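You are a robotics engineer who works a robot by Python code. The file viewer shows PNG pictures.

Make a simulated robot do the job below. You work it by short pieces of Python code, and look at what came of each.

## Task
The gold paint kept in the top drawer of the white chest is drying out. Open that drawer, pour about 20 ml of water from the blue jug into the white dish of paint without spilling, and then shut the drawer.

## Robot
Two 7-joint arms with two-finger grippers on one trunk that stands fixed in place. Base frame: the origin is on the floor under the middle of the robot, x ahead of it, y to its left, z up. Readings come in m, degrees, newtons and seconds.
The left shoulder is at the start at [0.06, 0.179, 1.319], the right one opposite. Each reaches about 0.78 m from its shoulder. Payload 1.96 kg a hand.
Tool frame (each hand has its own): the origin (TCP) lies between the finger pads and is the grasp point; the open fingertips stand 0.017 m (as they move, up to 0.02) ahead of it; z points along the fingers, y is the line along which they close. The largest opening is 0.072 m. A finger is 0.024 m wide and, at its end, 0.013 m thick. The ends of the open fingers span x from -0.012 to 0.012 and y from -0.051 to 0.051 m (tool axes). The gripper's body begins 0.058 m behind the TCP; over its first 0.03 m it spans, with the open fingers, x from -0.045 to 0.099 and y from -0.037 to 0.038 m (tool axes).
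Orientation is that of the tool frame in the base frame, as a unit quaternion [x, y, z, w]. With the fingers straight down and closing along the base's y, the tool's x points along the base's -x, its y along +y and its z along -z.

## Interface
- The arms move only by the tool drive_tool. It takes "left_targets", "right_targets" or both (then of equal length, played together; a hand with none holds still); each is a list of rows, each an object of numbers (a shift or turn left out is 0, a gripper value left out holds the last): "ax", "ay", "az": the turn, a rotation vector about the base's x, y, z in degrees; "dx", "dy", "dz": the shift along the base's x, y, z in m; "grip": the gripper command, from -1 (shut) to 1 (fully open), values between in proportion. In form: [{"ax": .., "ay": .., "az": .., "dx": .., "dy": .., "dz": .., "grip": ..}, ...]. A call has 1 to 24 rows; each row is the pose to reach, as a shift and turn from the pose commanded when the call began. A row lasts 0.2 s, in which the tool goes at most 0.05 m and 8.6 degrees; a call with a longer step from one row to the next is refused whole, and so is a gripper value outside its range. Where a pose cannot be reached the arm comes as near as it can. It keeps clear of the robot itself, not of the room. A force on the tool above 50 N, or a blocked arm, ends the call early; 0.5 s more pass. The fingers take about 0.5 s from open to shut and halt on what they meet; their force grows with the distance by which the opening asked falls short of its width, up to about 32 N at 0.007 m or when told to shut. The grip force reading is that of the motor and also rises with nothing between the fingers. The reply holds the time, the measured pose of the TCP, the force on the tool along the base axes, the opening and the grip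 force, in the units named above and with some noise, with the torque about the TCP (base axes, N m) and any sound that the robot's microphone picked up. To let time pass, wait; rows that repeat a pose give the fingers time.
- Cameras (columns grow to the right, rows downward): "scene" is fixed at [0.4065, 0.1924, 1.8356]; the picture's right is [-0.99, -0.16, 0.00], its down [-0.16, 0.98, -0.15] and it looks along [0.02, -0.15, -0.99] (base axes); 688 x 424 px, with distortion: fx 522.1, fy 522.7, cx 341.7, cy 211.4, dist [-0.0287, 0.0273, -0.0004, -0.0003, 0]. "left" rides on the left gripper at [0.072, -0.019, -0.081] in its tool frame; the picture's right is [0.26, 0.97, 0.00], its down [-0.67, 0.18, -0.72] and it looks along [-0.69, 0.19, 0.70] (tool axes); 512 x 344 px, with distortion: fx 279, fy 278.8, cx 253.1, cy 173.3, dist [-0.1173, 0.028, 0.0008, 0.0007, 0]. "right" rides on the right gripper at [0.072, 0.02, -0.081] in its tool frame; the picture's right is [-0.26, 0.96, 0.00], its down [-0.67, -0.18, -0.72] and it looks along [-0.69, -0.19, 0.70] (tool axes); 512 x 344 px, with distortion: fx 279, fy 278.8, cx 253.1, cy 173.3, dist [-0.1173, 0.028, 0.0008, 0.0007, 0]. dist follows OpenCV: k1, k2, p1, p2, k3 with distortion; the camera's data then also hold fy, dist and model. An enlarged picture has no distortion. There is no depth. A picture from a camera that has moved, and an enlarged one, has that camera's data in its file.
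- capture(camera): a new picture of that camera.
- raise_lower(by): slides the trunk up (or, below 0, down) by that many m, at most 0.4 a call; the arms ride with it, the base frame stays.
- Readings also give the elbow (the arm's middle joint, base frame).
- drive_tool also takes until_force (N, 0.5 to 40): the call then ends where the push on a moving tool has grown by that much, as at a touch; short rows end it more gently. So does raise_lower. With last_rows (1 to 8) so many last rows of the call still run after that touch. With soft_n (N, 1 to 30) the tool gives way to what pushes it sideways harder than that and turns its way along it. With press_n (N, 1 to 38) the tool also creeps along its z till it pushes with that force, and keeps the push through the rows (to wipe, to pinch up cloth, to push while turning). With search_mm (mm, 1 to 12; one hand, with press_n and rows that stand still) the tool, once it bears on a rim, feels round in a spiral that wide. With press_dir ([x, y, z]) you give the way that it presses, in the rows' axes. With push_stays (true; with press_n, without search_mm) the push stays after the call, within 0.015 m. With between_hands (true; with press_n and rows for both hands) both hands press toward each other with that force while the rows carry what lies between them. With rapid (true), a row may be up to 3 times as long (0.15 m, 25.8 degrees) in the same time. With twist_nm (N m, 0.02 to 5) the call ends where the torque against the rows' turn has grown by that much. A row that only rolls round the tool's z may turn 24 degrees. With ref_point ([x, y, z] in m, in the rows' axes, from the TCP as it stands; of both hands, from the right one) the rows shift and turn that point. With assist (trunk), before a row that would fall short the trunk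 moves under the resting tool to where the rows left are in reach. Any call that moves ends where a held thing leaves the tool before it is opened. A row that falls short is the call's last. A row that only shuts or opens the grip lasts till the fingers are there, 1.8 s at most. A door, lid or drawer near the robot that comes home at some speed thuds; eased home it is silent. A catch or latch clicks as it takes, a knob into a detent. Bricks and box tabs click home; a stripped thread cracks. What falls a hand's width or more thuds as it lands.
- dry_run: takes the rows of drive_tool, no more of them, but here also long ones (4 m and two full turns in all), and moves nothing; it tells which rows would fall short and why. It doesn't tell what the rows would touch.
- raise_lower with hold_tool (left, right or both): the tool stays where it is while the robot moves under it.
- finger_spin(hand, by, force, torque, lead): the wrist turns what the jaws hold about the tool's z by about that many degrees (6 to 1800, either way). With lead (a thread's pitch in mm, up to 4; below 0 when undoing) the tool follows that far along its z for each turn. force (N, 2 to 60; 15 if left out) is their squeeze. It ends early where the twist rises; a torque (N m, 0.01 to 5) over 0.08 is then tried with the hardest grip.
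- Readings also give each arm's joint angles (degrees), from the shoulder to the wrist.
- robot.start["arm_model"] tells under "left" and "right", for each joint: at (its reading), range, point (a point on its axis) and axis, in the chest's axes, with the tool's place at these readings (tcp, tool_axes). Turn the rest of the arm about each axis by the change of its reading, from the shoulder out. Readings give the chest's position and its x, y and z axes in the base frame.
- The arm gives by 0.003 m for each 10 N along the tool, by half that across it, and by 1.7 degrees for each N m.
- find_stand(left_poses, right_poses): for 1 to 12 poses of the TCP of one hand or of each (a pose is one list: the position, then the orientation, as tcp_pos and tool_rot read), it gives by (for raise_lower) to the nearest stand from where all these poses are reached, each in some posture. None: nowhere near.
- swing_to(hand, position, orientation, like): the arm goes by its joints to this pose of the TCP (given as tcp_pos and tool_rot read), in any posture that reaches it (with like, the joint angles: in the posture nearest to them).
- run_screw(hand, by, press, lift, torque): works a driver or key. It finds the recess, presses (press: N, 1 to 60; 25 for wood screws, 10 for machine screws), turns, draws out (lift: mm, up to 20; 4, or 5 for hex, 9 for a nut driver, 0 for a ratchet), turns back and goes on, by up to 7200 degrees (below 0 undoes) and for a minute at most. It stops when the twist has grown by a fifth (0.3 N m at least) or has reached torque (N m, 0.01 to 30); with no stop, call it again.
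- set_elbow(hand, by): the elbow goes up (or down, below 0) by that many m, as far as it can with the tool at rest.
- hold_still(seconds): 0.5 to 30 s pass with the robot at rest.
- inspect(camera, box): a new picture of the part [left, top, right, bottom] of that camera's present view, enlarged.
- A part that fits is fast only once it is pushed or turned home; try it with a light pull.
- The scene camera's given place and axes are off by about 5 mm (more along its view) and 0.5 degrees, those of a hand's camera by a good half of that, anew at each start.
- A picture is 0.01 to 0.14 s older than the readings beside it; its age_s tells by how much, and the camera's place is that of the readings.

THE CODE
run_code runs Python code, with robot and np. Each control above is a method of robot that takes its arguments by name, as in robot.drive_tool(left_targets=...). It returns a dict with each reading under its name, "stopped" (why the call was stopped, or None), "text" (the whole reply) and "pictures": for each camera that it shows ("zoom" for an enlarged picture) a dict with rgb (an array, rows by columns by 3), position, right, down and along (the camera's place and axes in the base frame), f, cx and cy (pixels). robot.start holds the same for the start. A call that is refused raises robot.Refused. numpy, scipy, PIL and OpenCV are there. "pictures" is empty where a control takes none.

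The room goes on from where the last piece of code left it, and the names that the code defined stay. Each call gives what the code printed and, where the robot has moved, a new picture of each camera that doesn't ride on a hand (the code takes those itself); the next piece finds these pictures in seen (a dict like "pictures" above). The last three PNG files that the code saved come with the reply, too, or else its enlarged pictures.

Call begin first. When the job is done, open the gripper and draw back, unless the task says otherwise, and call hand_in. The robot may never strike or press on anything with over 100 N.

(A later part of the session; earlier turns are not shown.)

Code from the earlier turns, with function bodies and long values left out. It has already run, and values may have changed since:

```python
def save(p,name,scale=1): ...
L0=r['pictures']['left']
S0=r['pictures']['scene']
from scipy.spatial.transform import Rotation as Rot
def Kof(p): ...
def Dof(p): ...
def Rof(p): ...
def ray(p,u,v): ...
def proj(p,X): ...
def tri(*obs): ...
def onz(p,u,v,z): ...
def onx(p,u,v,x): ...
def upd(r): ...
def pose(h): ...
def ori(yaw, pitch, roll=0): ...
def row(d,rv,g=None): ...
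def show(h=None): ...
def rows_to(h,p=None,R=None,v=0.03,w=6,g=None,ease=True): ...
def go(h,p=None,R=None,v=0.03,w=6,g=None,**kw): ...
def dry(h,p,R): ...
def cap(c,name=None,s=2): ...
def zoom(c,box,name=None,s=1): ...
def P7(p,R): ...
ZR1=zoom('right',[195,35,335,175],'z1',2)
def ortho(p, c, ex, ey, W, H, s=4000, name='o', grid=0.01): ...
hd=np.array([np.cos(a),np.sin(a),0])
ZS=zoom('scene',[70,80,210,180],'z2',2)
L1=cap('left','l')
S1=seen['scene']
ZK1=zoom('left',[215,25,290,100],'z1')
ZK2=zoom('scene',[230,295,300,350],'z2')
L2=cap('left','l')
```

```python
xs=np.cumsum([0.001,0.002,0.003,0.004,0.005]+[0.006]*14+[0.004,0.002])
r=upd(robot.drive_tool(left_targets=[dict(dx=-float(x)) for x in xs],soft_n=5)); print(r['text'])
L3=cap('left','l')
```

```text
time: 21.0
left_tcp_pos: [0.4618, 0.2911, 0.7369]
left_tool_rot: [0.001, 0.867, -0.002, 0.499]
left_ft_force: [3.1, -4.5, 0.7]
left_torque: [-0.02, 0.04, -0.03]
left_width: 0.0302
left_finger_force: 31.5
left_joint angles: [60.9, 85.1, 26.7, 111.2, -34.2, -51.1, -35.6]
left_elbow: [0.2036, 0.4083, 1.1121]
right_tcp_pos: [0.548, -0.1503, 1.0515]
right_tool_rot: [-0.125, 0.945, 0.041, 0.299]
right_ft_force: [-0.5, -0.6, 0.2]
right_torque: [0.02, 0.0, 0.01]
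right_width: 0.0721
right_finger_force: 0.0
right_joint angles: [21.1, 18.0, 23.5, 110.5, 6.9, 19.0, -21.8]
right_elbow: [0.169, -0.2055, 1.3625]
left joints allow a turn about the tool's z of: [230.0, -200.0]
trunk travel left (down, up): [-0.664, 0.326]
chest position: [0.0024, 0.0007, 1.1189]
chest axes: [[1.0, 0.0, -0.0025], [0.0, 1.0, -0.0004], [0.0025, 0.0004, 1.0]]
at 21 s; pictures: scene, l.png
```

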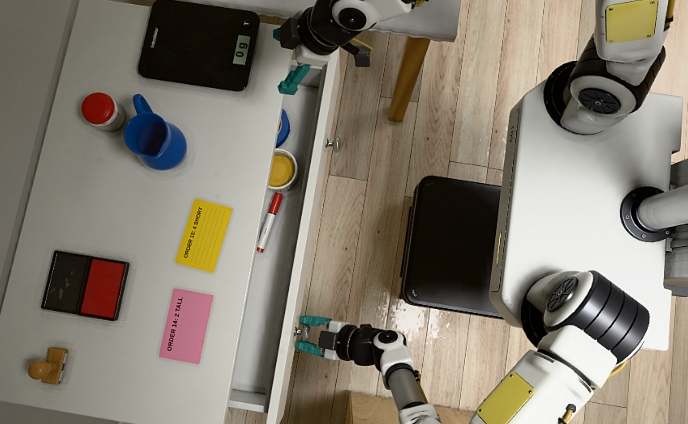

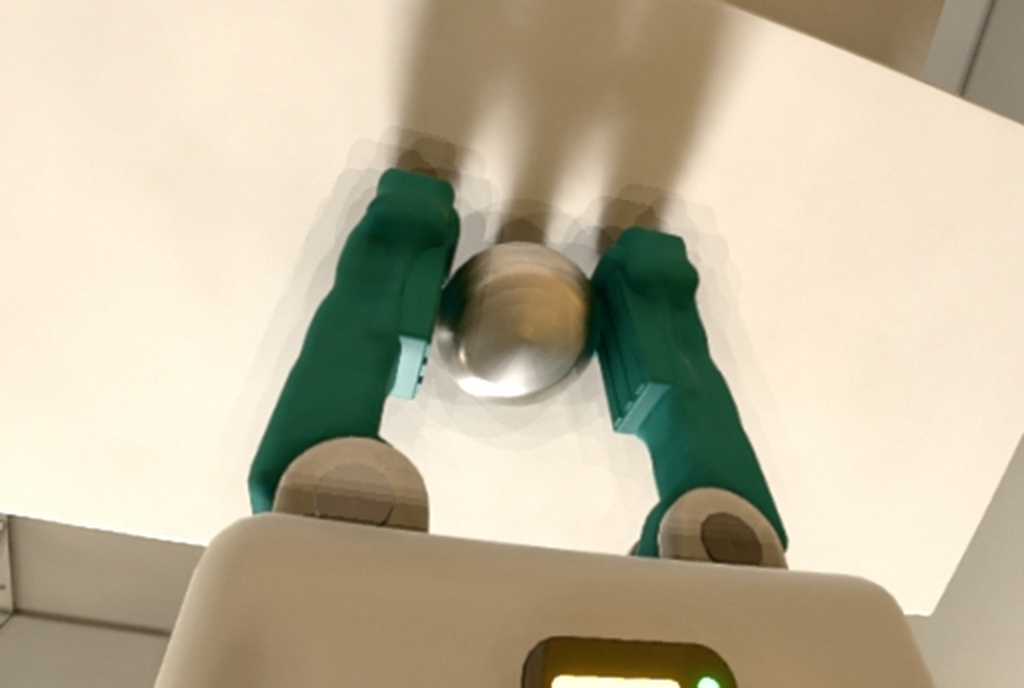

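```python
xs=np.cumsum([0.002,0.003,0.004]+[0.005]*19+[0.004,0.002])
r=upd(robot.drive_tool(left_targets=[dict(dx=-float(x),dy=-0.002*min(1,(i+1)/4),dz=-0.0005) for i,x in enumerate(xs)],until_force=10)); show('left')
```

```text
left p [0.3512, 0.2908, 0.7357] q [0.0, 0.866, -0.001, 0.5] F [3.4, 0.3, -0.3] T [-0.06, -0.07, -0.13] w 0.0302 gf 32.1 
   j [70.1, 84.3, 15.2, 124.8, -46.7, -63.1, -36.8] elb [0.1616, 0.4305, 1.1125]
t 26.1 chest [0.002, 0.0008, 1.1196] stopped None
at 26 s; pictures: scene
```

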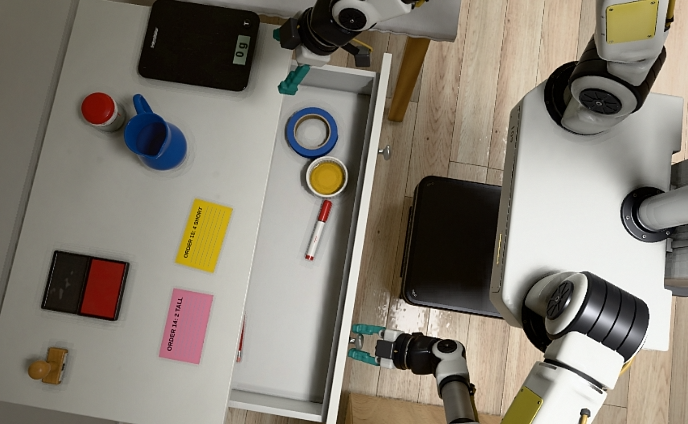

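```python
S2=seen['scene']
ZD=zoom('scene',[270,95,390,215],'z1',2)
ZT=zoom('scene',[290,340,450,424],'z2',1)
ZT2=zoom('scene',[300,20,470,130],'z3',1)
```

```text
at 26 s; pictures: z1.png, z2.png, z3.png
```

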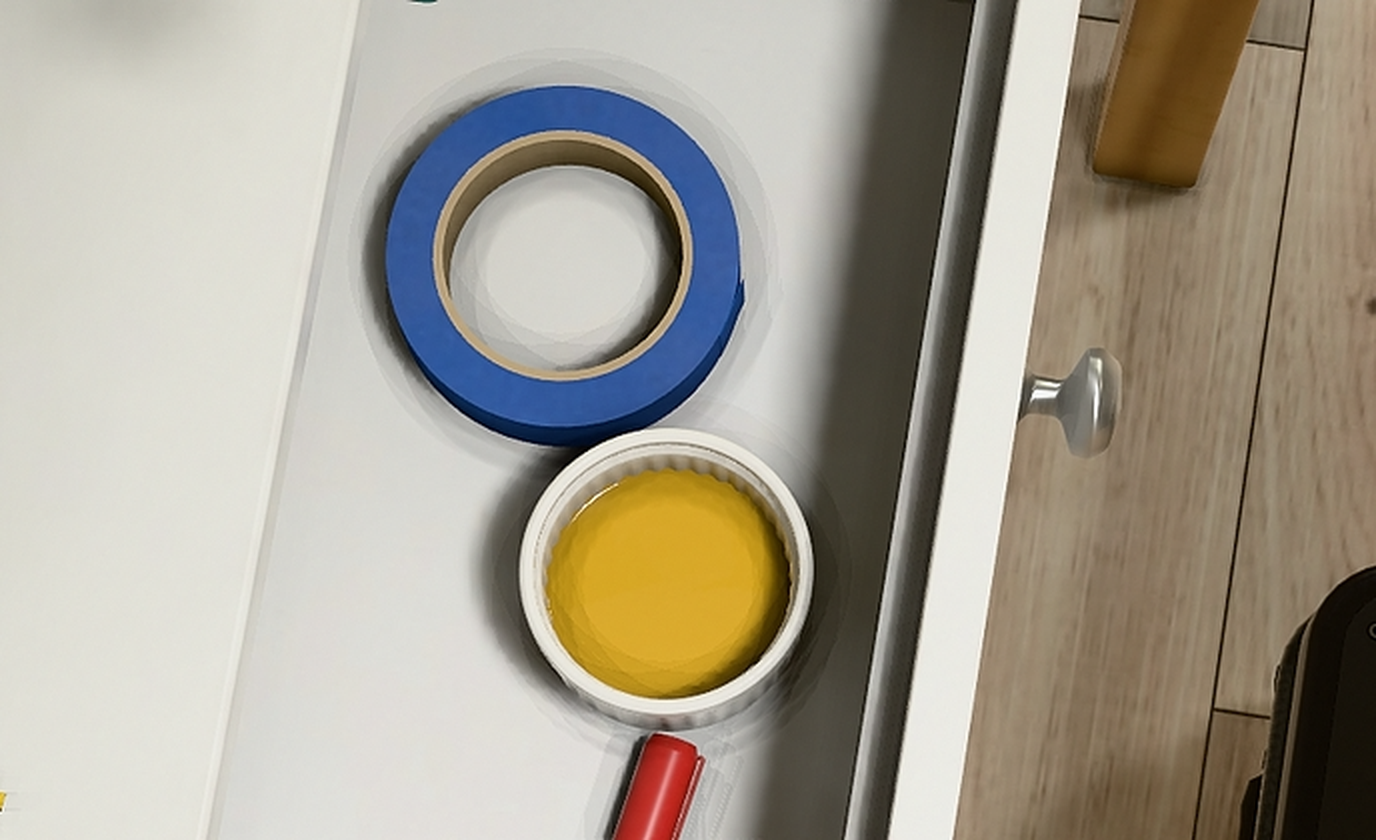

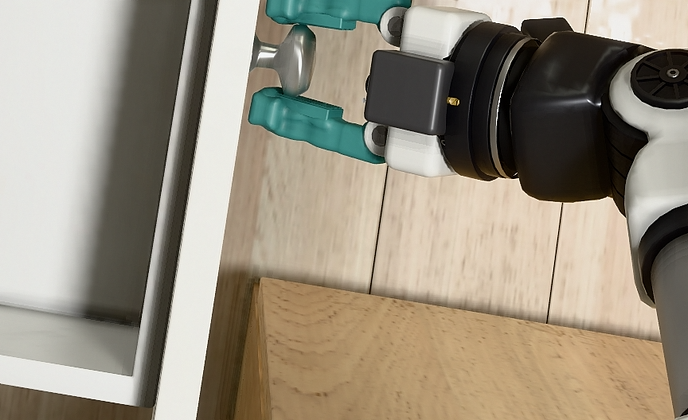

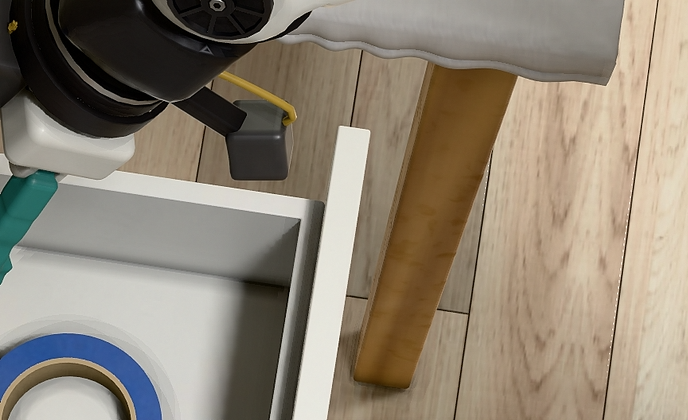

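```python
def ony(p,u,v,y):
    o,d=ray(p,u,v); return (o+d*(y-o[1])/d[1]).round(4)
print('floor corner',onz(ZT,260,279,0),onz(ZT,660,342,0))
c=onz(ZT,260,279,0)
print('edge',ony(ZT,270,419,c[1]),ony(L0,440,0,c[1]),ony(L0,511,35,c[1]))
print('right table leg',onz(ZT2,357,381,0),onz(ZT2,410,387,0),'cloth',onz(ZT2,612,82,0.62),onz(ZT2,612,82,0.72))
print('drawer front right',onz(ZT2,338,126,0.82),onz(ZT2,370,130,0.82))
for z in [0.70,0.72,0.74]: print(z,onz(ZD,667/2,571/2,z),np.linalg.norm(onz(ZD,520/2,571/2,z)-onz(ZD,814/2,571/2,z)))
R2=cap('right','r')
```

```text
floor corner [0.3231 0.5249 0.    ] [0.0051 0.5225 0.    ]
edge [0.3244 0.5249 0.4332] [0.3266 0.5249 0.8434] [0.325  0.5249 0.9733]
right table leg [ 0.334  -0.4453  0.    ] [ 0.2829 -0.4474  0.    ] cloth [ 0.2234 -0.4566  0.62  ] [ 0.2384 -0.4032  0.72  ]
drawer front right [ 0.3973 -0.3012  0.82  ] [ 0.3798 -0.3017  0.82  ]
0.7 [ 0.4781 -0.0507  0.7   ] 0.09325004021446856
0.72 [ 0.4769 -0.0464  0.72  ] 0.091638474452601
0.74 [ 0.4756 -0.0421  0.74  ] 0.09001122152265237
at 26 s; pictures: r.png
```

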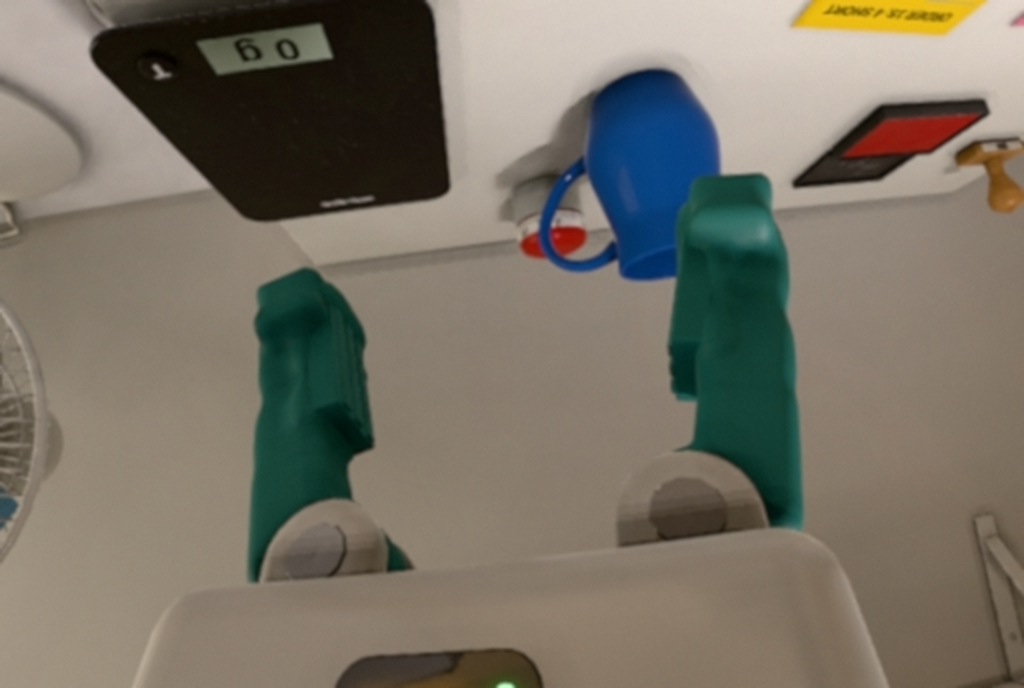

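```python
for x in [0.79,0.80,0.81,0.82,0.83,0.84,0.86]:
    print('--',x); r=dry('right',[x,-0.178,1.119],ori(0,0,0))
print(r.keys())
AM=robot.start['arm_model']
def fk(h,q):
    m=AM[h];T=np.eye(4);pts=[]
    for i in range(7):
        a=np.array(m['axis'][i]);a=a/np.linalg.norm(a);p=np.array(m['point'][i])
        pts.append((T@np.r_[p,1])[:3])
        R=Rot.from_rotvec(a*np.radians(q[i]-m['at'][i])).as_matrix()
        M=np.eye(4);M[:3,:3]=R;M[:3,3]=p-R@p;T=T@M
    tcp=(T@np.r_[m['tcp'],1])[:3];Rt=T[:3,:3]@np.array(m['tool_axes']).T
    return tcp,Rt,np.array(pts)
for q4 in [2,10,20,30,36,40]:
    t,Rt,pts=fk('right',[0,90,0,q4,0,0,0]);print(q4,np.linalg.norm(pts[5]-pts[1]),t,np.linalg.norm(t-pts[5]))
```

```text
-- 0.79
every row is in reach
-- 0.8
every row is in reach
-- 0.81
every row is in reach
-- 0.82
every row is in reach
-- 0.83
every row is in reach
-- 0.84
right hand would fall short: row 8 (row 8: the arm is stretched; short by 0.004 m and 1.0 degrees; no clear posture reaches the last pose from here; with assist the robot looks for a place from which the rows are in reach)
-- 0.86
right hand would fall short: row 9 (row 9: the arm is stretched; short by 0.025 m and 4.0 degrees; no clear posture reaches the last pose from here; with assist the robot looks for a place from which the rows are in reach)
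dict_keys(['stopped', 'text', 'right hand would fall short', 'pictures'])
2 0.5840270143512939 [ 0.829  -0.1795 -0.0153] 0.18800141058982311
10 0.5867246803815163 [ 0.8267 -0.1794 -0.0853] 0.1880014105898231
20 0.5860982928428263 [ 0.8101 -0.1794 -0.1713] 0.1880014105898231
30 0.5810352863507475 [ 0.7789 -0.1793 -0.2531] 0.18800141058982314
36 0.5758827768983611 [ 0.7534 -0.1793 -0.2991] 0.18800141058982306
40 0.5715748280876172 [ 0.7339 -0.1793 -0.3282] 0.1880014105898229
at 26 s; pictures: scene
```

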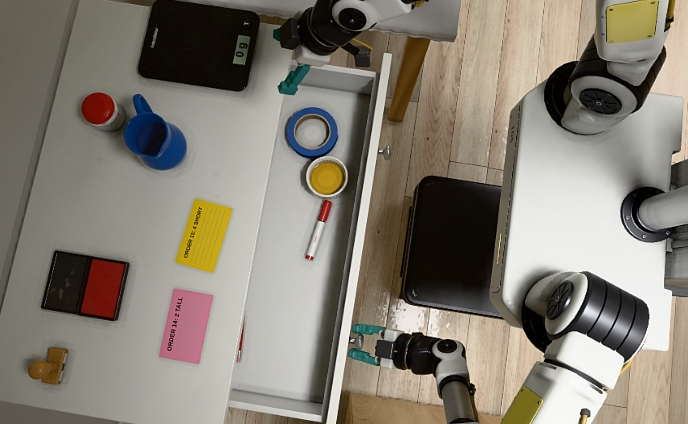

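```python
r=upd(robot.set_elbow(hand='left',by=0.07)); show('left')
xs=np.cumsum([0.002,0.003]+[0.004]*8+[0.002,0.001])
r=upd(robot.drive_tool(left_targets=[dict(dx=-float(x)) for x in xs],until_force=8)); show('left')
KNOB_OPEN=pose('left')
```

```text
left p [0.3486, 0.2909, 0.7371] q [-0.002, 0.867, 0.0, 0.499] F [-1.9, 3.1, 0.6] T [-0.26, 0.03, -0.16] w 0.0302 gf 31.5 
   j [51.1, 80.9, 5.0, 125.2, -39.9, -75.1, -23.5] elb [0.2324, 0.3895, 1.1288]
t 27.2 chest [0.002, 0.0012, 1.1204] stopped None
left p [0.3117, 0.2899, 0.7368] q [-0.002, 0.866, 0.0, 0.499] F [4.1, 0.7, -0.4] T [-0.01, -0.02, 0.13] w 0.0302 gf 31.5 
   j [53.1, 82.7, 0.5, 128.0, -44.2, -80.3, -24.7] elb [0.2255, 0.3951, 1.1175]
t 30.0 chest [0.0019, 0.0014, 1.118] stopped None
at 30 s; pictures: scene
```

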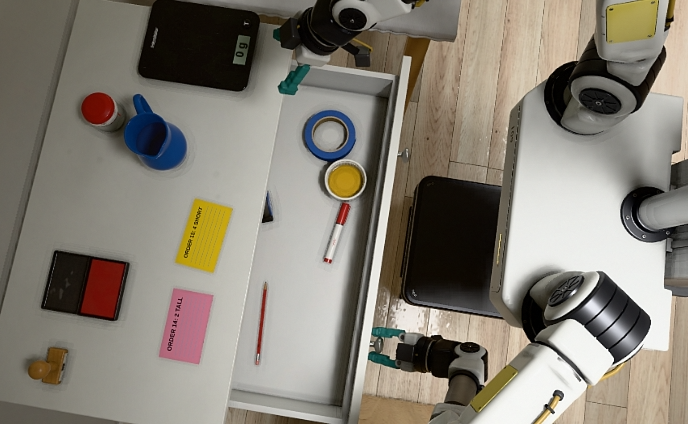

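```python
r=upd(robot.drive_tool(left_targets=[dict(grip=0.6)]*3))
go('left',[0.29,0.29,0.755],ori(0,30),v=0.01); show('left')
r=upd(robot.raise_lower(by=0.2)); show()
```

```text
left p [0.2908, 0.2895, 0.7568] q [0.001, 0.865, 0.004, 0.501] F [-0.8, 0.3, 0.1] T [-0.02, -0.02, -0.03] w 0.0579 gf 0.2 
   j [54.2, 80.1, -2.3, 133.4, -46.7, -83.6, -26.1] elb [0.2135, 0.4019, 1.1295]
t 32.2 chest [0.0015, 0.0013, 1.1179] stopped None
left p [0.2897, 0.289, 0.9573] q [0.001, 0.865, 0.003, 0.502] F [-0.1, -0.3, 0.2] T [0.01, 0.03, 0.04] w 0.0579 gf 0.0 
   j [53.6, 79.8, -2.6, 133.7, -46.6, -84.0, -25.7] elb [0.2207, 0.3979, 1.3307]
right p [0.5485, -0.1505, 1.2508] q [-0.125, 0.945, 0.041, 0.299] F [-0.2, -0.7, 0.1] T [0.02, -0.01, -0.02] w 0.0721 gf 0.0 
   j [21.2, 18.1, 23.5, 110.1, 6.7, 19.3, -21.7] elb [0.1716, -0.2053, 1.5623]
t 35.2 chest [0.0016, -0.0005, 1.3171] stopped None
at 35 s; pictures: scene
```

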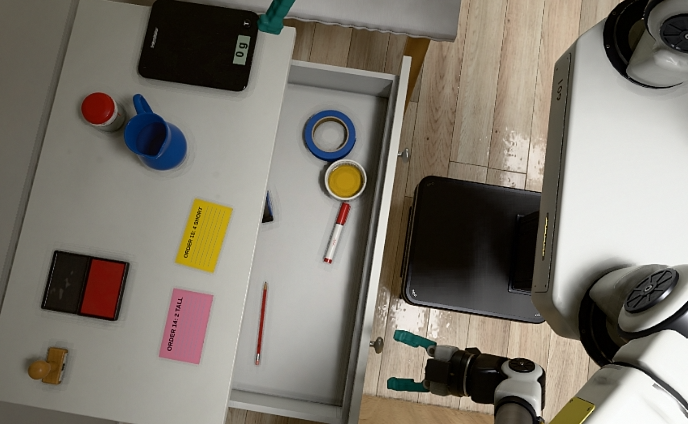

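```python
S3=seen['scene']
ZD=zoom('scene',[290,120,400,230])
go('left',[0.40,0.22,1.02],ori(0,70),g=1)
go('left',[0.44,0.12,0.92],ori(-80,90))
go('right',[0.45,-0.22,1.2],ori(-60,85))
show()
L4=cap('left','l'); R3=cap('right','r')
```

```text
left p [0.4422, 0.1194, 0.9206] q [0.642, 0.767, -0.002, 0.001] F [0.2, -0.2, -1.4] T [0.01, 0.0, 0.01] w 0.0719 gf 0.0 
   j [-2.6, 65.7, 6.8, 97.6, -19.6, 17.7, -55.8] elb [0.3213, 0.1629, 1.3987]
right p [0.4499, -0.2205, 1.1998] q [0.501, 0.864, -0.023, 0.039] F [-0.1, -0.7, 0.2] T [0.02, 0.01, 0.01] w 0.0721 gf 0.0 
   j [-1.2, 18.4, -6.0, 111.6, -3.4, 47.2, 57.9] elb [0.1793, -0.1811, 1.5619]
t 43.8 chest [0.0031, -0.0002, 1.3179] stopped None
at 44 s; pictures: scene, l.png, r.png
```

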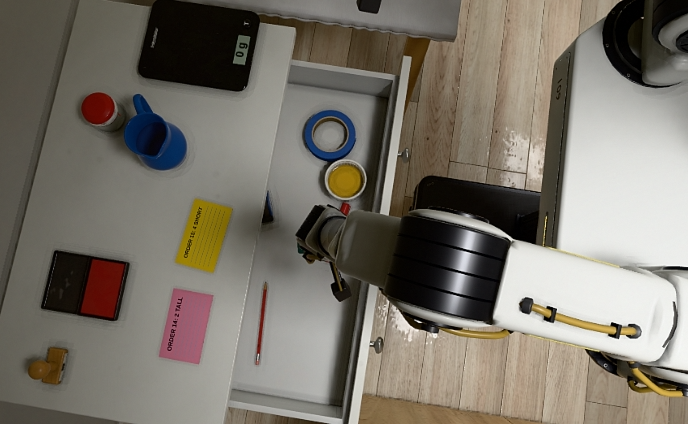

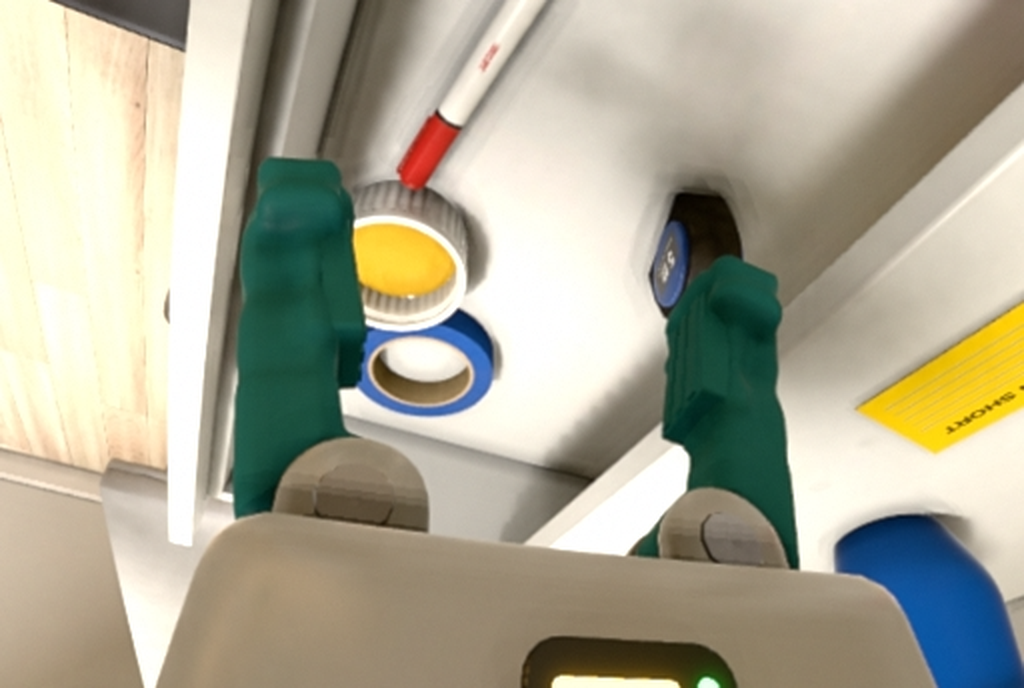

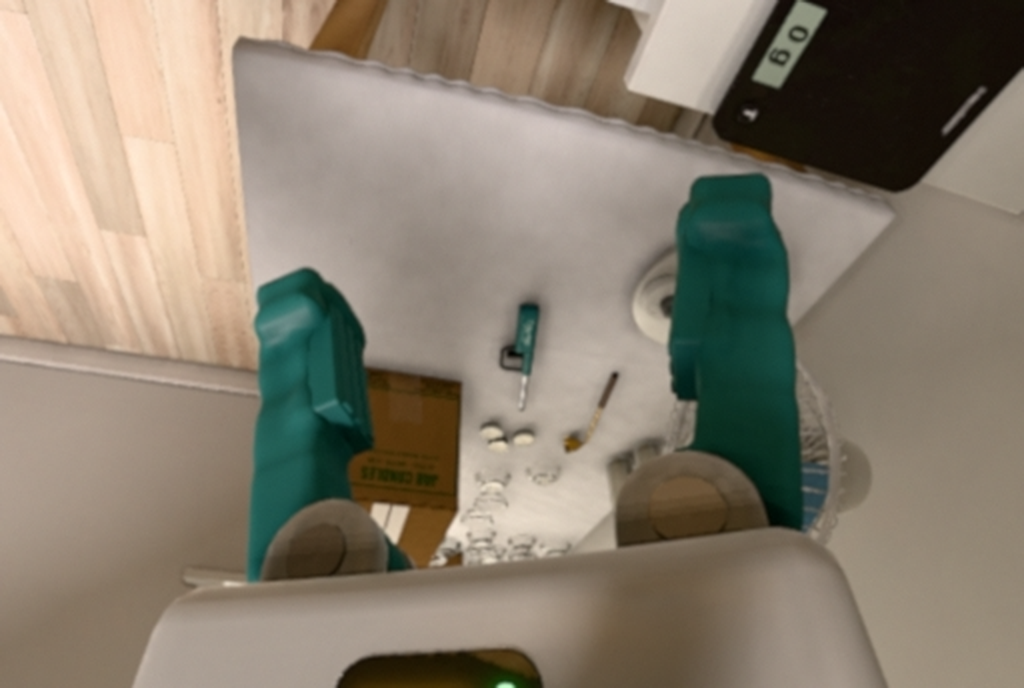

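```python
go('left',[0.46,0.09,0.86],ori(-100,90)); show('left')
L5=cap('left','l')
c=proj(L5,[[0.437,-0.046,0.72]])[0]; print(c)
ZL5=zoom('left',[c[0]-60,c[1]-50,c[0]+60,c[1]+40],'z1',2)
save(ZD,'z2',2)
```

```text
left p [0.4613, 0.089, 0.8578] q [0.767, 0.641, -0.001, 0.0] F [0.1, 0.5, 0.1] T [-0.02, 0.01, 0.03] w 0.0719 gf 0.2 
   j [-4.4, 80.5, 9.8, 80.6, -27.5, 21.2, -68.2] elb [0.3325, 0.1519, 1.3277]
t 45.7 chest [0.0032, -0.0003, 1.3178] stopped None
[219.9229 161.2112]
at 46 s; pictures: scene, l.png, z1.png, z2.png
```

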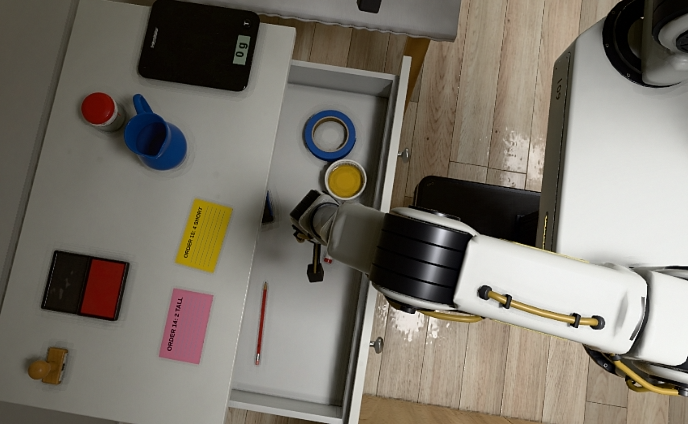

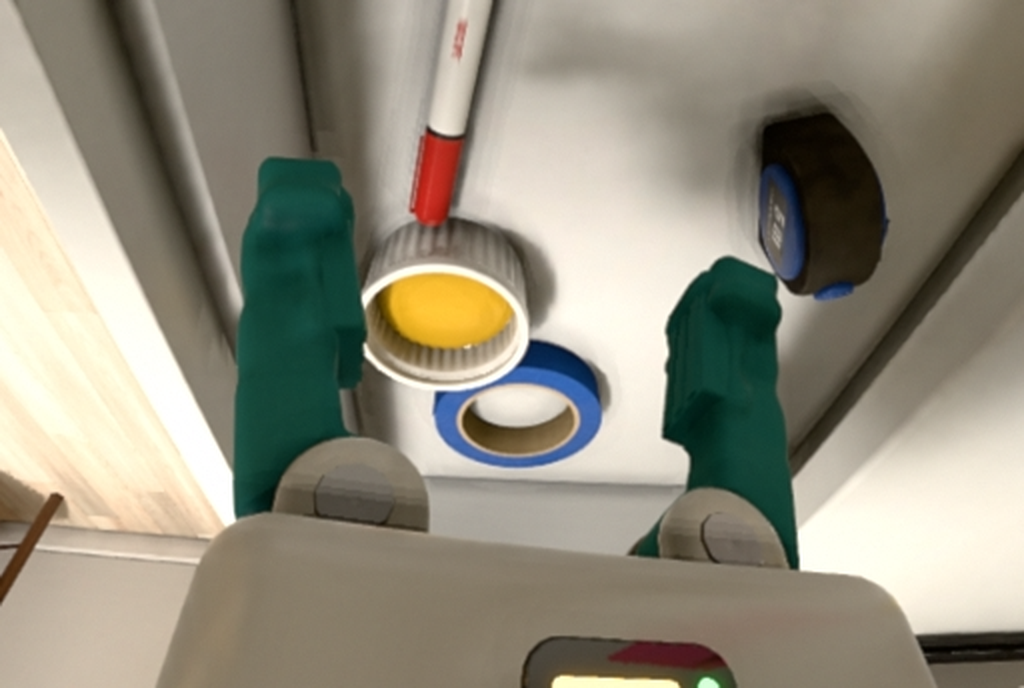

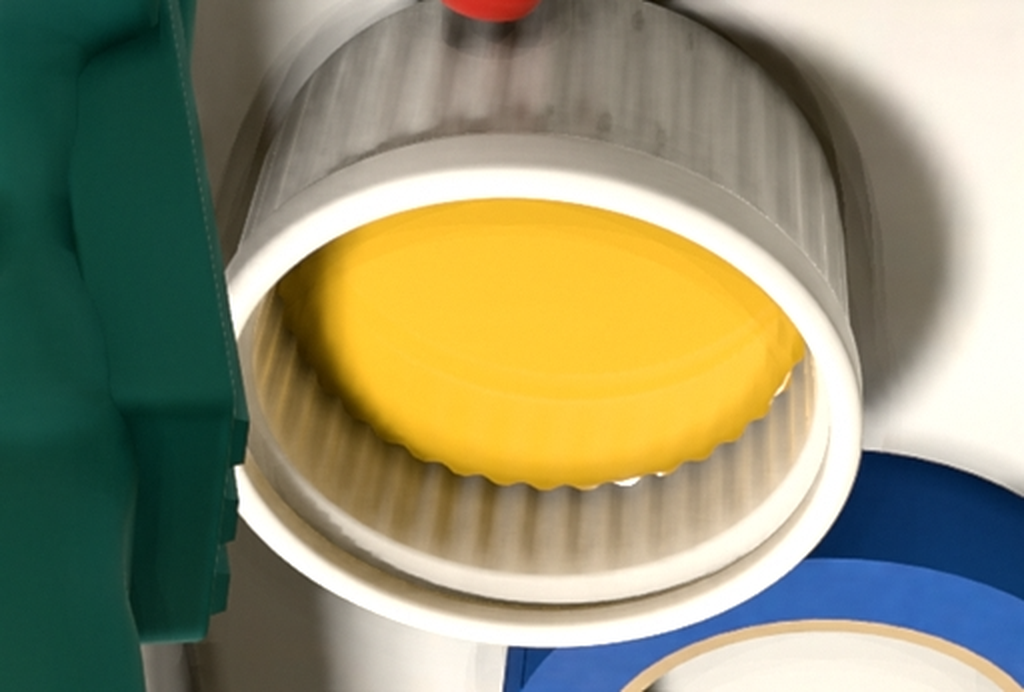

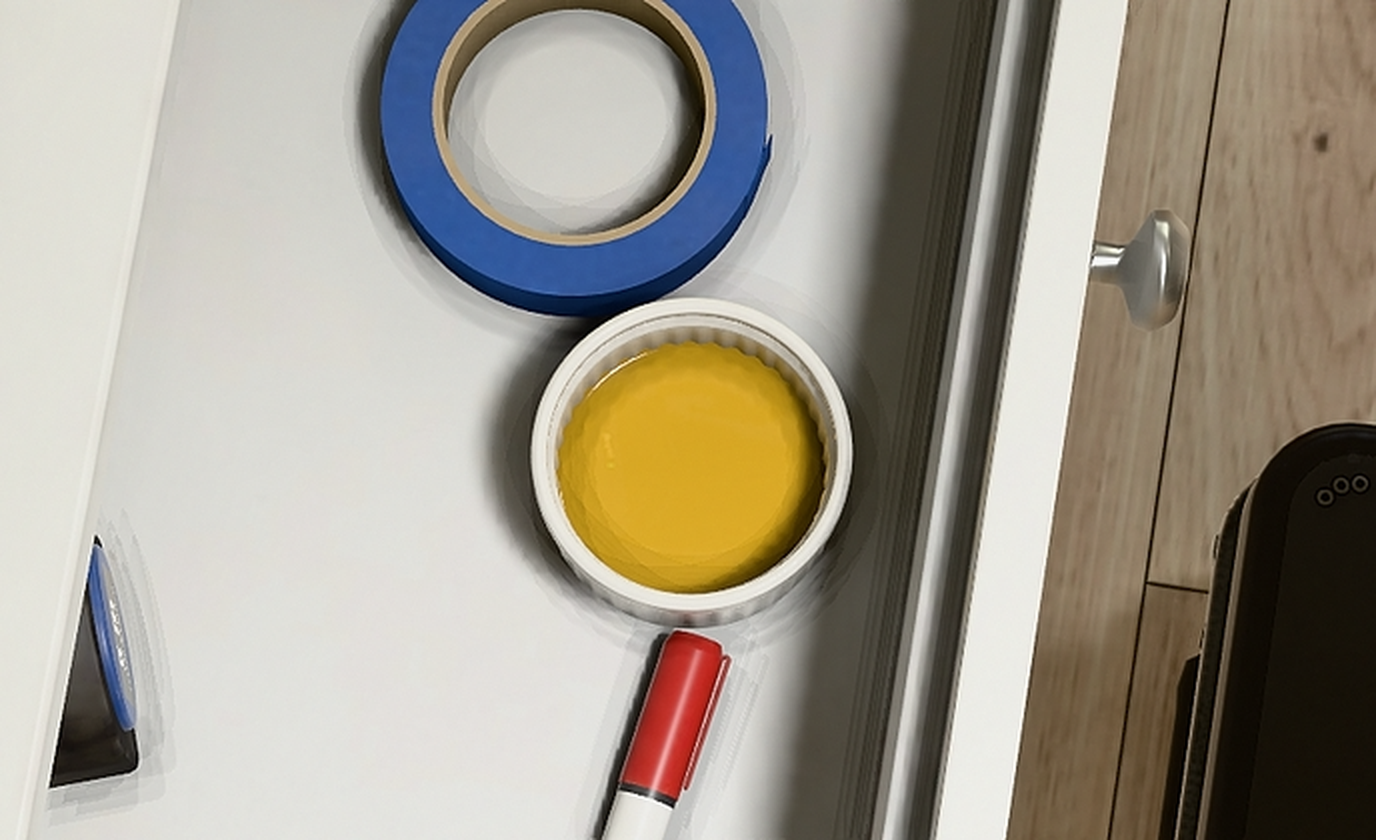

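```python
from scipy.optimize import least_squares
def fitcirc(obs,x0,fix=None):
    def res(x):
        out=[]
        for p,pts in obs:
            for u,v in pts:
                o,d=ray(p,u,v);X=o+d*(x[2]-o[2])/d[2]
                out.append(np.hypot(X[0]-x[0],X[1]-x[1])-x[3])
        if fix:
            for k,val in fix.items(): out.append((x[k]-val)*30)
        return np.array(out)*1000
    s=least_squares(res,x0);return s.x.round(4),np.round(np.sqrt(np.mean(s.fun**2)),2)
h2=lambda L:[(u/2,v/2) for u,v in L]
inL=h2([(510,197),(400,212),(300,262),(245,340),(620,212),(720,262),(800,340),(828,430),(800,510),(700,590),(560,621),(400,585),(290,510)])
inS=h2([(693,311),(545,452),(839,452),(693,593),(590,352),(797,352),(590,553),(797,553)])
print('rim inner',fitcirc([(ZL5,inL),(ZD,inS)],[0.437,-0.046,0.72,0.04]))
pL=h2([(290,330),(345,405),(420,460),(500,484),(570,488),(680,465),(750,425),(795,370)])
rim=fitcirc([(ZL5,inL)],[0.437,-0.046,0.72,0.04],{2:0.72});print(rim)
print('paint',fitcirc([(ZL5,pL)],[0.437,-0.046,0.70,0.038],{0:rim[0][0],1:rim[0][1]}))
print('front corner',tri((L4,170/2,543/2),(S3,411,57)),tri((L4,192/2,546/2),(S3,402,56)))
print('tape',tri((L5,518/2,412/2),(ZD,575/2,110/2)))
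for uv in [(1126,0),(1063,0),(1015,0),(985,0)]: print(uv,onz(ZD,uv[0]/2,uv[1]/2,0.82),onz(ZD,uv[0]/2,uv[1]/2,0.79))
```

```text
rim inner (array([ 0.4377, -0.0456,  0.7285,  0.0412]), np.float64(1.21))
(array([ 0.4384, -0.0541,  0.72  ,  0.0427]), np.float64(0.33))
paint (array([ 0.4384, -0.0541,  0.6929,  0.0407]), np.float64(0.43))
front corner (array([ 0.3413, -0.3006,  0.8212]), [0.0013, 0.0013]) (array([ 0.359 , -0.3003,  0.8199]), [0.0004, 0.0004])
tape (array([ 0.4885, -0.1473,  0.6996]), [0.0019, 0.0019])
(1126, 0) [ 0.3391 -0.164   0.82  ] [ 0.3372 -0.1745  0.79  ]
(1063, 0) [ 0.3556 -0.1613  0.82  ] [ 0.3541 -0.1718  0.79  ]
(1015, 0) [ 0.3681 -0.1593  0.82  ] [ 0.367  -0.1697  0.79  ]
(985, 0) [ 0.3759 -0.1581  0.82  ] [ 0.375  -0.1685  0.79  ]
at 46 s; pictures: none, as the robot has not moved
```

```python
LVIEW=(np.array([0.46,0.09,0.86]),ori(-100,90))
go('left',[0.48,0.15,1.05],ori(-70,80))
go('left',[0.56,0.19,1.34],ori(-40,55))
go('right',[0.62,-0.16,1.28],ori(10,30)); show('right')
go('right',None,ori(10,30,90),w=8); show('right')
go('right',None,ori(10,30,150),w=8); show('right')
dry('right',[0.68,-0.14,1.30],ori(15,3,180))
```

```text
right p [0.6201, -0.1616, 1.2784] q [-0.076, 0.865, 0.046, 0.493] F [0.3, 0.1, 1.2] T [0.0, 0.02, 0.0] w 0.0721 gf 0.0 
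   j [14.0, 23.6, 14.2, 107.8, -36.6, -11.2, 25.8] elb [0.1974, -0.2038, 1.5498]
t 54.3 chest [0.0031, -0.0005, 1.3184] stopped None
right p [0.6208, -0.1616, 1.2805] q [0.559, 0.662, 0.383, 0.319] F [1.0, -0.6, 0.2] T [-0.03, 0.02, 0.01] w 0.0721 gf 0.1 
   j [31.2, 27.1, 35.0, 107.7, -0.1, -9.1, 72.7] elb [0.1963, -0.2401, 1.546]
t 57.2 chest [0.0028, -0.0007, 1.3184] stopped None
right p [0.6199, -0.162, 1.2801] q [0.815, 0.298, 0.488, 0.088] F [0.6, -0.1, 0.7] T [0.02, -0.02, 0.0] w 0.0721 gf 0.0 
   j [40.3, 30.9, 46.4, 107.5, 26.6, -9.8, 100.5] elb [0.1949, -0.2648, 1.5365]
t 59.2 chest [0.0027, -0.0005, 1.3184] stopped None
every row is in reach
at 59 s; pictures: scene
```

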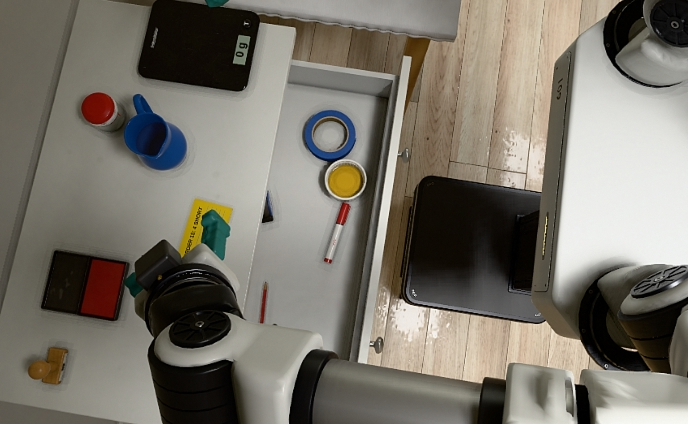

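```python
go('right',[0.70,-0.14,1.30],ori(15,3,180)); show()
r=upd(robot.raise_lower(by=-0.30)); show()
R4=cap('right','r'); L6=cap('left','l')
```

```text
left p [0.5606, 0.189, 1.3405] q [0.329, 0.896, -0.103, 0.281] F [-0.5, 0.4, 0.7] T [0.01, -0.02, 0.0] w 0.0719 gf 0.0 
   j [39.5, 20.9, 35.4, 91.2, 18.2, 48.9, -58.2] elb [0.1667, 0.2425, 1.5603]
right p [0.6978, -0.1402, 1.3006] q [0.719, 0.095, 0.683, -0.088] F [-1.0, -0.1, 0.0] T [-0.03, -0.01, -0.03] w 0.0721 gf 0.1 
   j [49.1, 75.2, 76.0, 92.2, -8.0, -26.7, 116.1] elb [0.2581, -0.3554, 1.3807]
t 61.2 chest [0.0033, -0.0009, 1.318] stopped None
left p [0.5617, 0.1901, 1.0413] q [0.329, 0.896, -0.103, 0.281] F [0.5, -0.4, -0.3] T [0.01, -0.01, 0.0] w 0.0719 gf 0.1 
   j [39.1, 21.2, 35.0, 90.9, 18.2, 48.8, -58.3] elb [0.1673, 0.2405, 1.2594]
right p [0.7003, -0.1365, 1.0009] q [0.719, 0.096, 0.683, -0.088] F [-0.5, 1.0, 0.4] T [-0.01, 0.01, 0.0] w 0.0721 gf 0.0 
   j [48.8, 75.6, 75.8, 91.8, -8.6, -26.6, 116.4] elb [0.2576, -0.3561, 1.0776]
t 65.3 chest [0.0017, -0.0007, 1.0204] stopped None
at 65 s; pictures: scene, r.png, l.png
```

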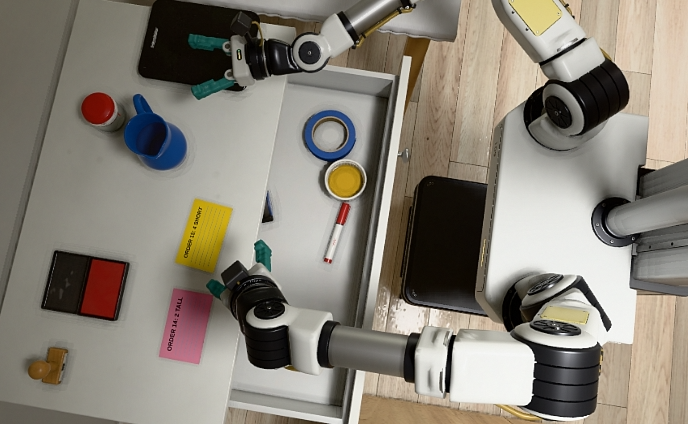

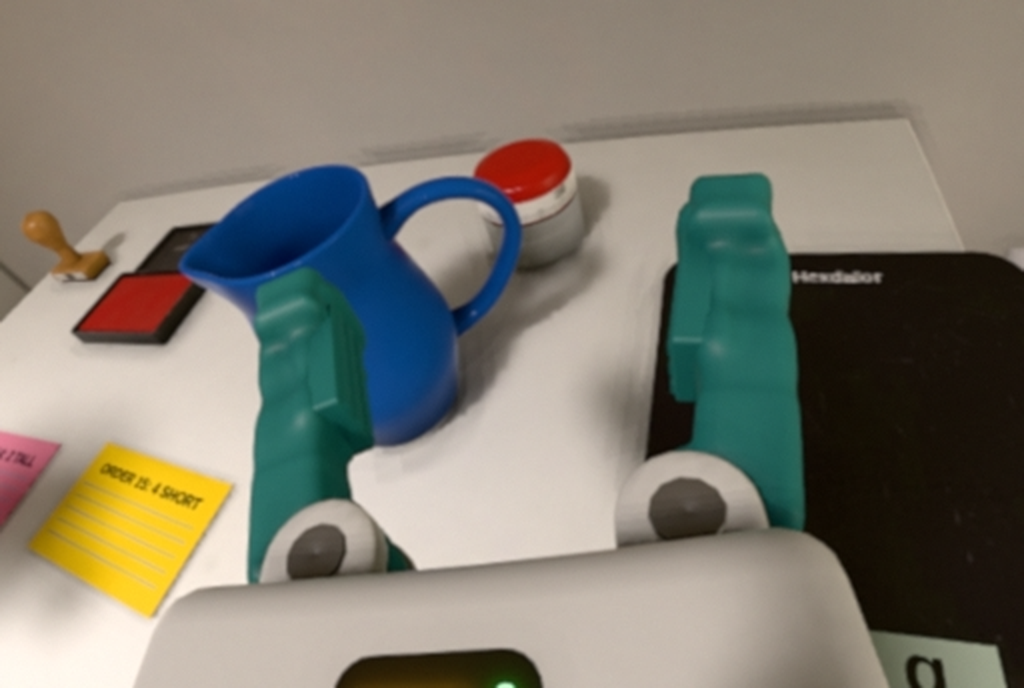

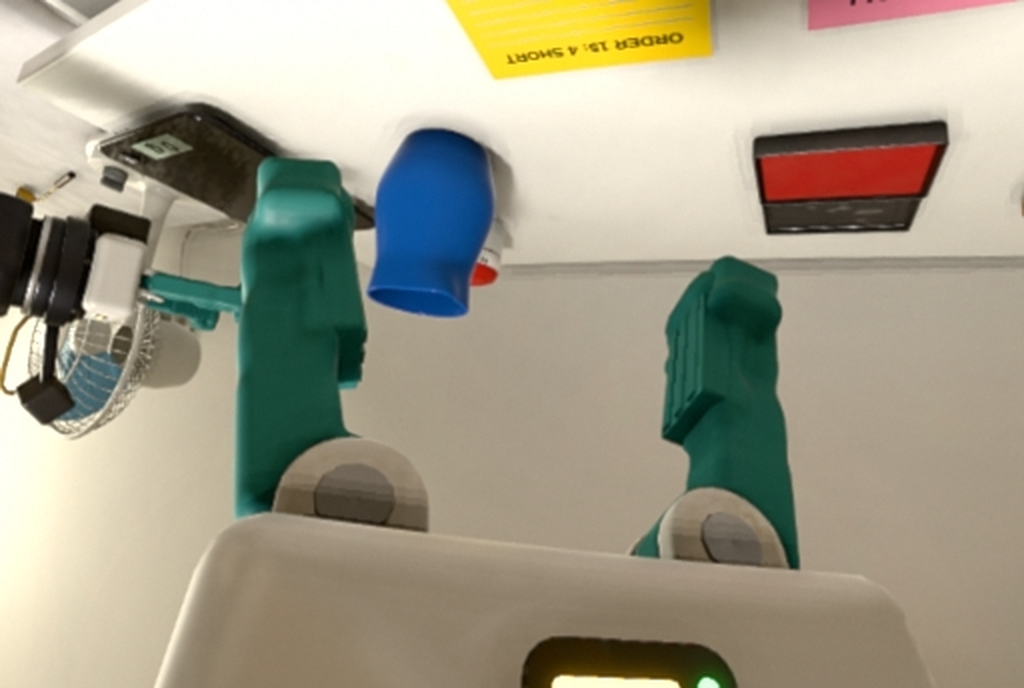

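```python
ZR4=zoom('right',[80,70,280,230],'z1',2)
c=proj(L6,[[0.781,-0.017,0.91]])[0]
ZL6=zoom('left',[c[0]-60,c[1]-60,c[0]+60,c[1]+60],'z2',2)
_=ortho(ZR4,[0.781,-0.017,0.91],hd,[0,0,1],0.2,0.18,5000,'o')
```

```text
at 65 s; pictures: z1.png, z2.png, o.png
```

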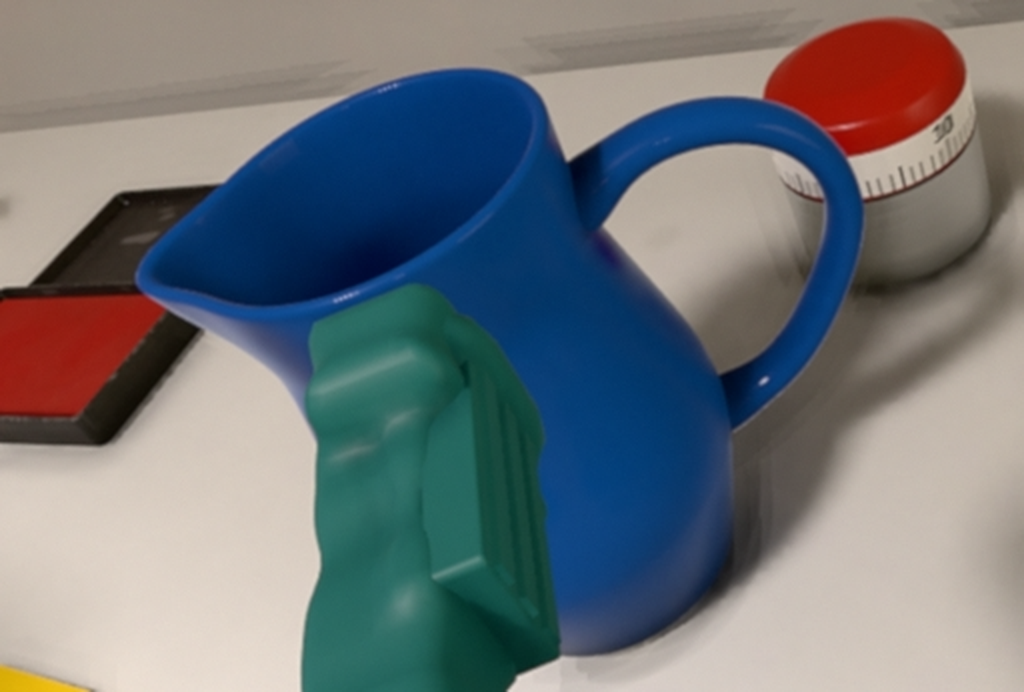

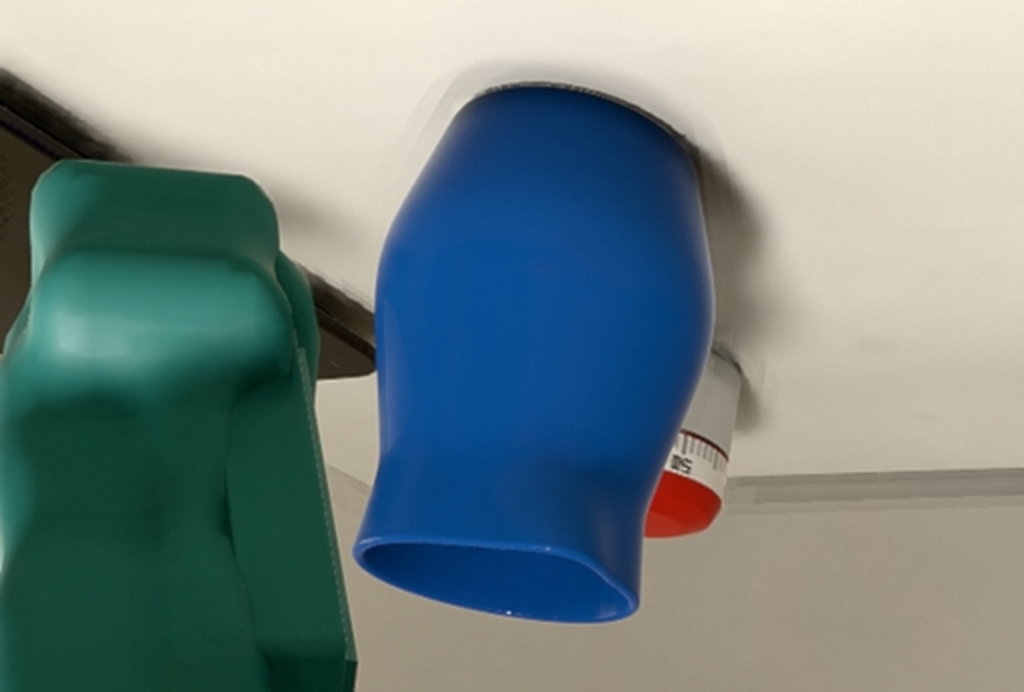

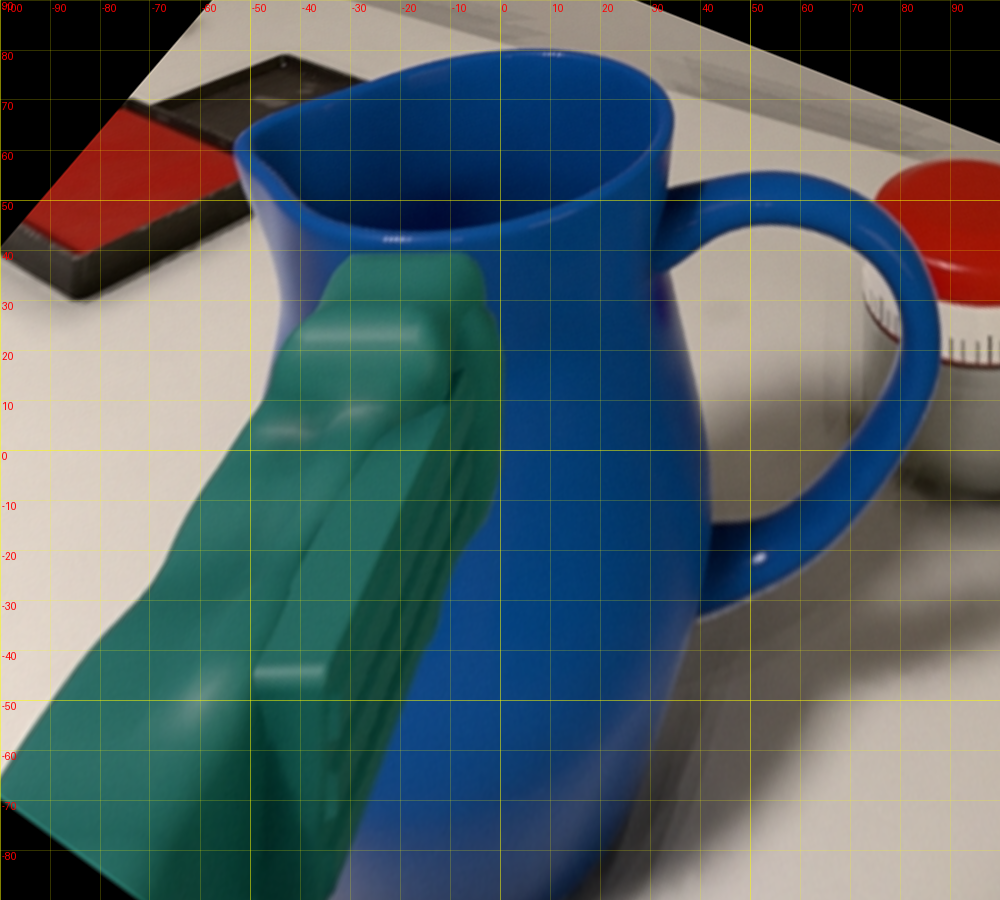

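```python
rR4=h2([(230,178),(300,122),(385,82),(470,68),(525,82),(545,120),(510,200),(420,272)])
rR1=h2([(433,632),(470,643),(560,639),(470,610),(540,592)])
rL6=h2([(354,552),(380,537),(450,538),(400,590),(480,612),(560,623)])
rS=h2([(555,460),(580,360),(650,293),(750,271),(850,303),(915,380),(590,560)])
for obs in [[(ZR4,rR4),(ZR1,rR1)],[(ZR4,rR4),(ZR1,rR1),(ZL6,rL6)],[(ZR4,rR4),(ZR1,rR1),(ZL6,rL6),(ZS,rS)]]:
    print(fitcirc(obs,[0.781,-0.017,0.973,0.037]))
print('spout',tri((ZR4,137/2,278/2),(ZR1,776/2,570/2)),tri((ZR4,137/2,278/2),(ZR1,776/2,570/2),(ZL6,634/2,606/2),(ZS,822/2,660/2)))
# handle centre lines
cR1=h2([(410,575),(370,598),(330,602),(290,590),(255,560),(240,510),(248,445),(275,390),(310,345),(340,322)])
cR4=h2([(600,185),(640,146),(690,125),(750,120),(800,140),(835,175),(845,225),(832,280),(800,340),(745,392)])
def plane_pts(p,pts,c,ang):
    e=np.array([np.cos(ang),np.sin(ang),0]);n=np.array([-e[1],e[0],0]);out=[]
    for u,v in pts:
        o,d=ray(p,u,v);X=o+d*((c-o)@n)/(d@n);out.append([(X-c)@e,X[2]])
    return np.array(out)
from scipy.interpolate import splprep,splev
def cdist(A,B):
    t,_=splprep(B.T,s=0,k=3);C=np.array(splev(np.linspace(-.1,1.1,600),t)).T
    return np.min(np.linalg.norm(A[:,None]-C[None],axis=2),axis=1)
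for off in np.arange(-0.012,0.009,0.003):
    ang=np.radians(-61);c=np.array([0.781,-0.017,0])+off*np.array([0.875,0.485,0])
    A=plane_pts(ZR1,cR1,c,ang);B=plane_pts(ZR4,cR4,c,ang);print(round(off,3),(cdist(A,B).mean()*1000).round(2),B[B[:,0].argmax()])
r=upd(robot.raise_lower(by=-0.045))
BAR=np.array([0.819,-0.092,0.935]);GR=ori(17,3,180);av=GR.apply([0,0,1])
go('right',BAR-0.06*av,GR,v=0.02,g=0.0); show('right')
dry('right',BAR,GR)
R5=cap('right','r')
```

```text
(array([ 0.7677, -0.0193,  0.9788,  0.0402]), np.float64(3.73))
(array([ 0.7725, -0.0135,  0.9771,  0.0396]), np.float64(6.59))
(array([ 0.7748, -0.0139,  0.9768,  0.0396]), np.float64(5.86))
spout (array([0.7517, 0.0227, 0.9765]), [0.001, 0.001]) (array([0.7597, 0.0304, 0.9764]), [0.0057, 0.0024, 0.0146, 0.0099])
-0.012 2.8 [0.083  0.9447]
-0.009 2.03 [0.0833 0.9427]
-0.006 1.43 [0.0835 0.9406]
-0.003 1.31 [0.0838 0.9386]
-0.0 1.65 [0.084  0.9366]
0.003 2.32 [0.0843 0.9346]
0.006 3.12 [0.0845 0.9325]
right p [0.7615, -0.1104, 0.9348] q [0.719, 0.106, 0.68, -0.102] F [-0.7, -1.1, 0.5] T [0.02, 0.02, 0.0] w 0.0359 gf 0.1 
   j [34.4, 83.7, 76.4, 68.9, -13.1, -17.3, 115.9] elb [0.3006, -0.3007, 0.9947]
t 67.7 chest [0.002, -0.0002, 0.9758] stopped None
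every row is in reach
at 68 s; pictures: scene, r.png
```

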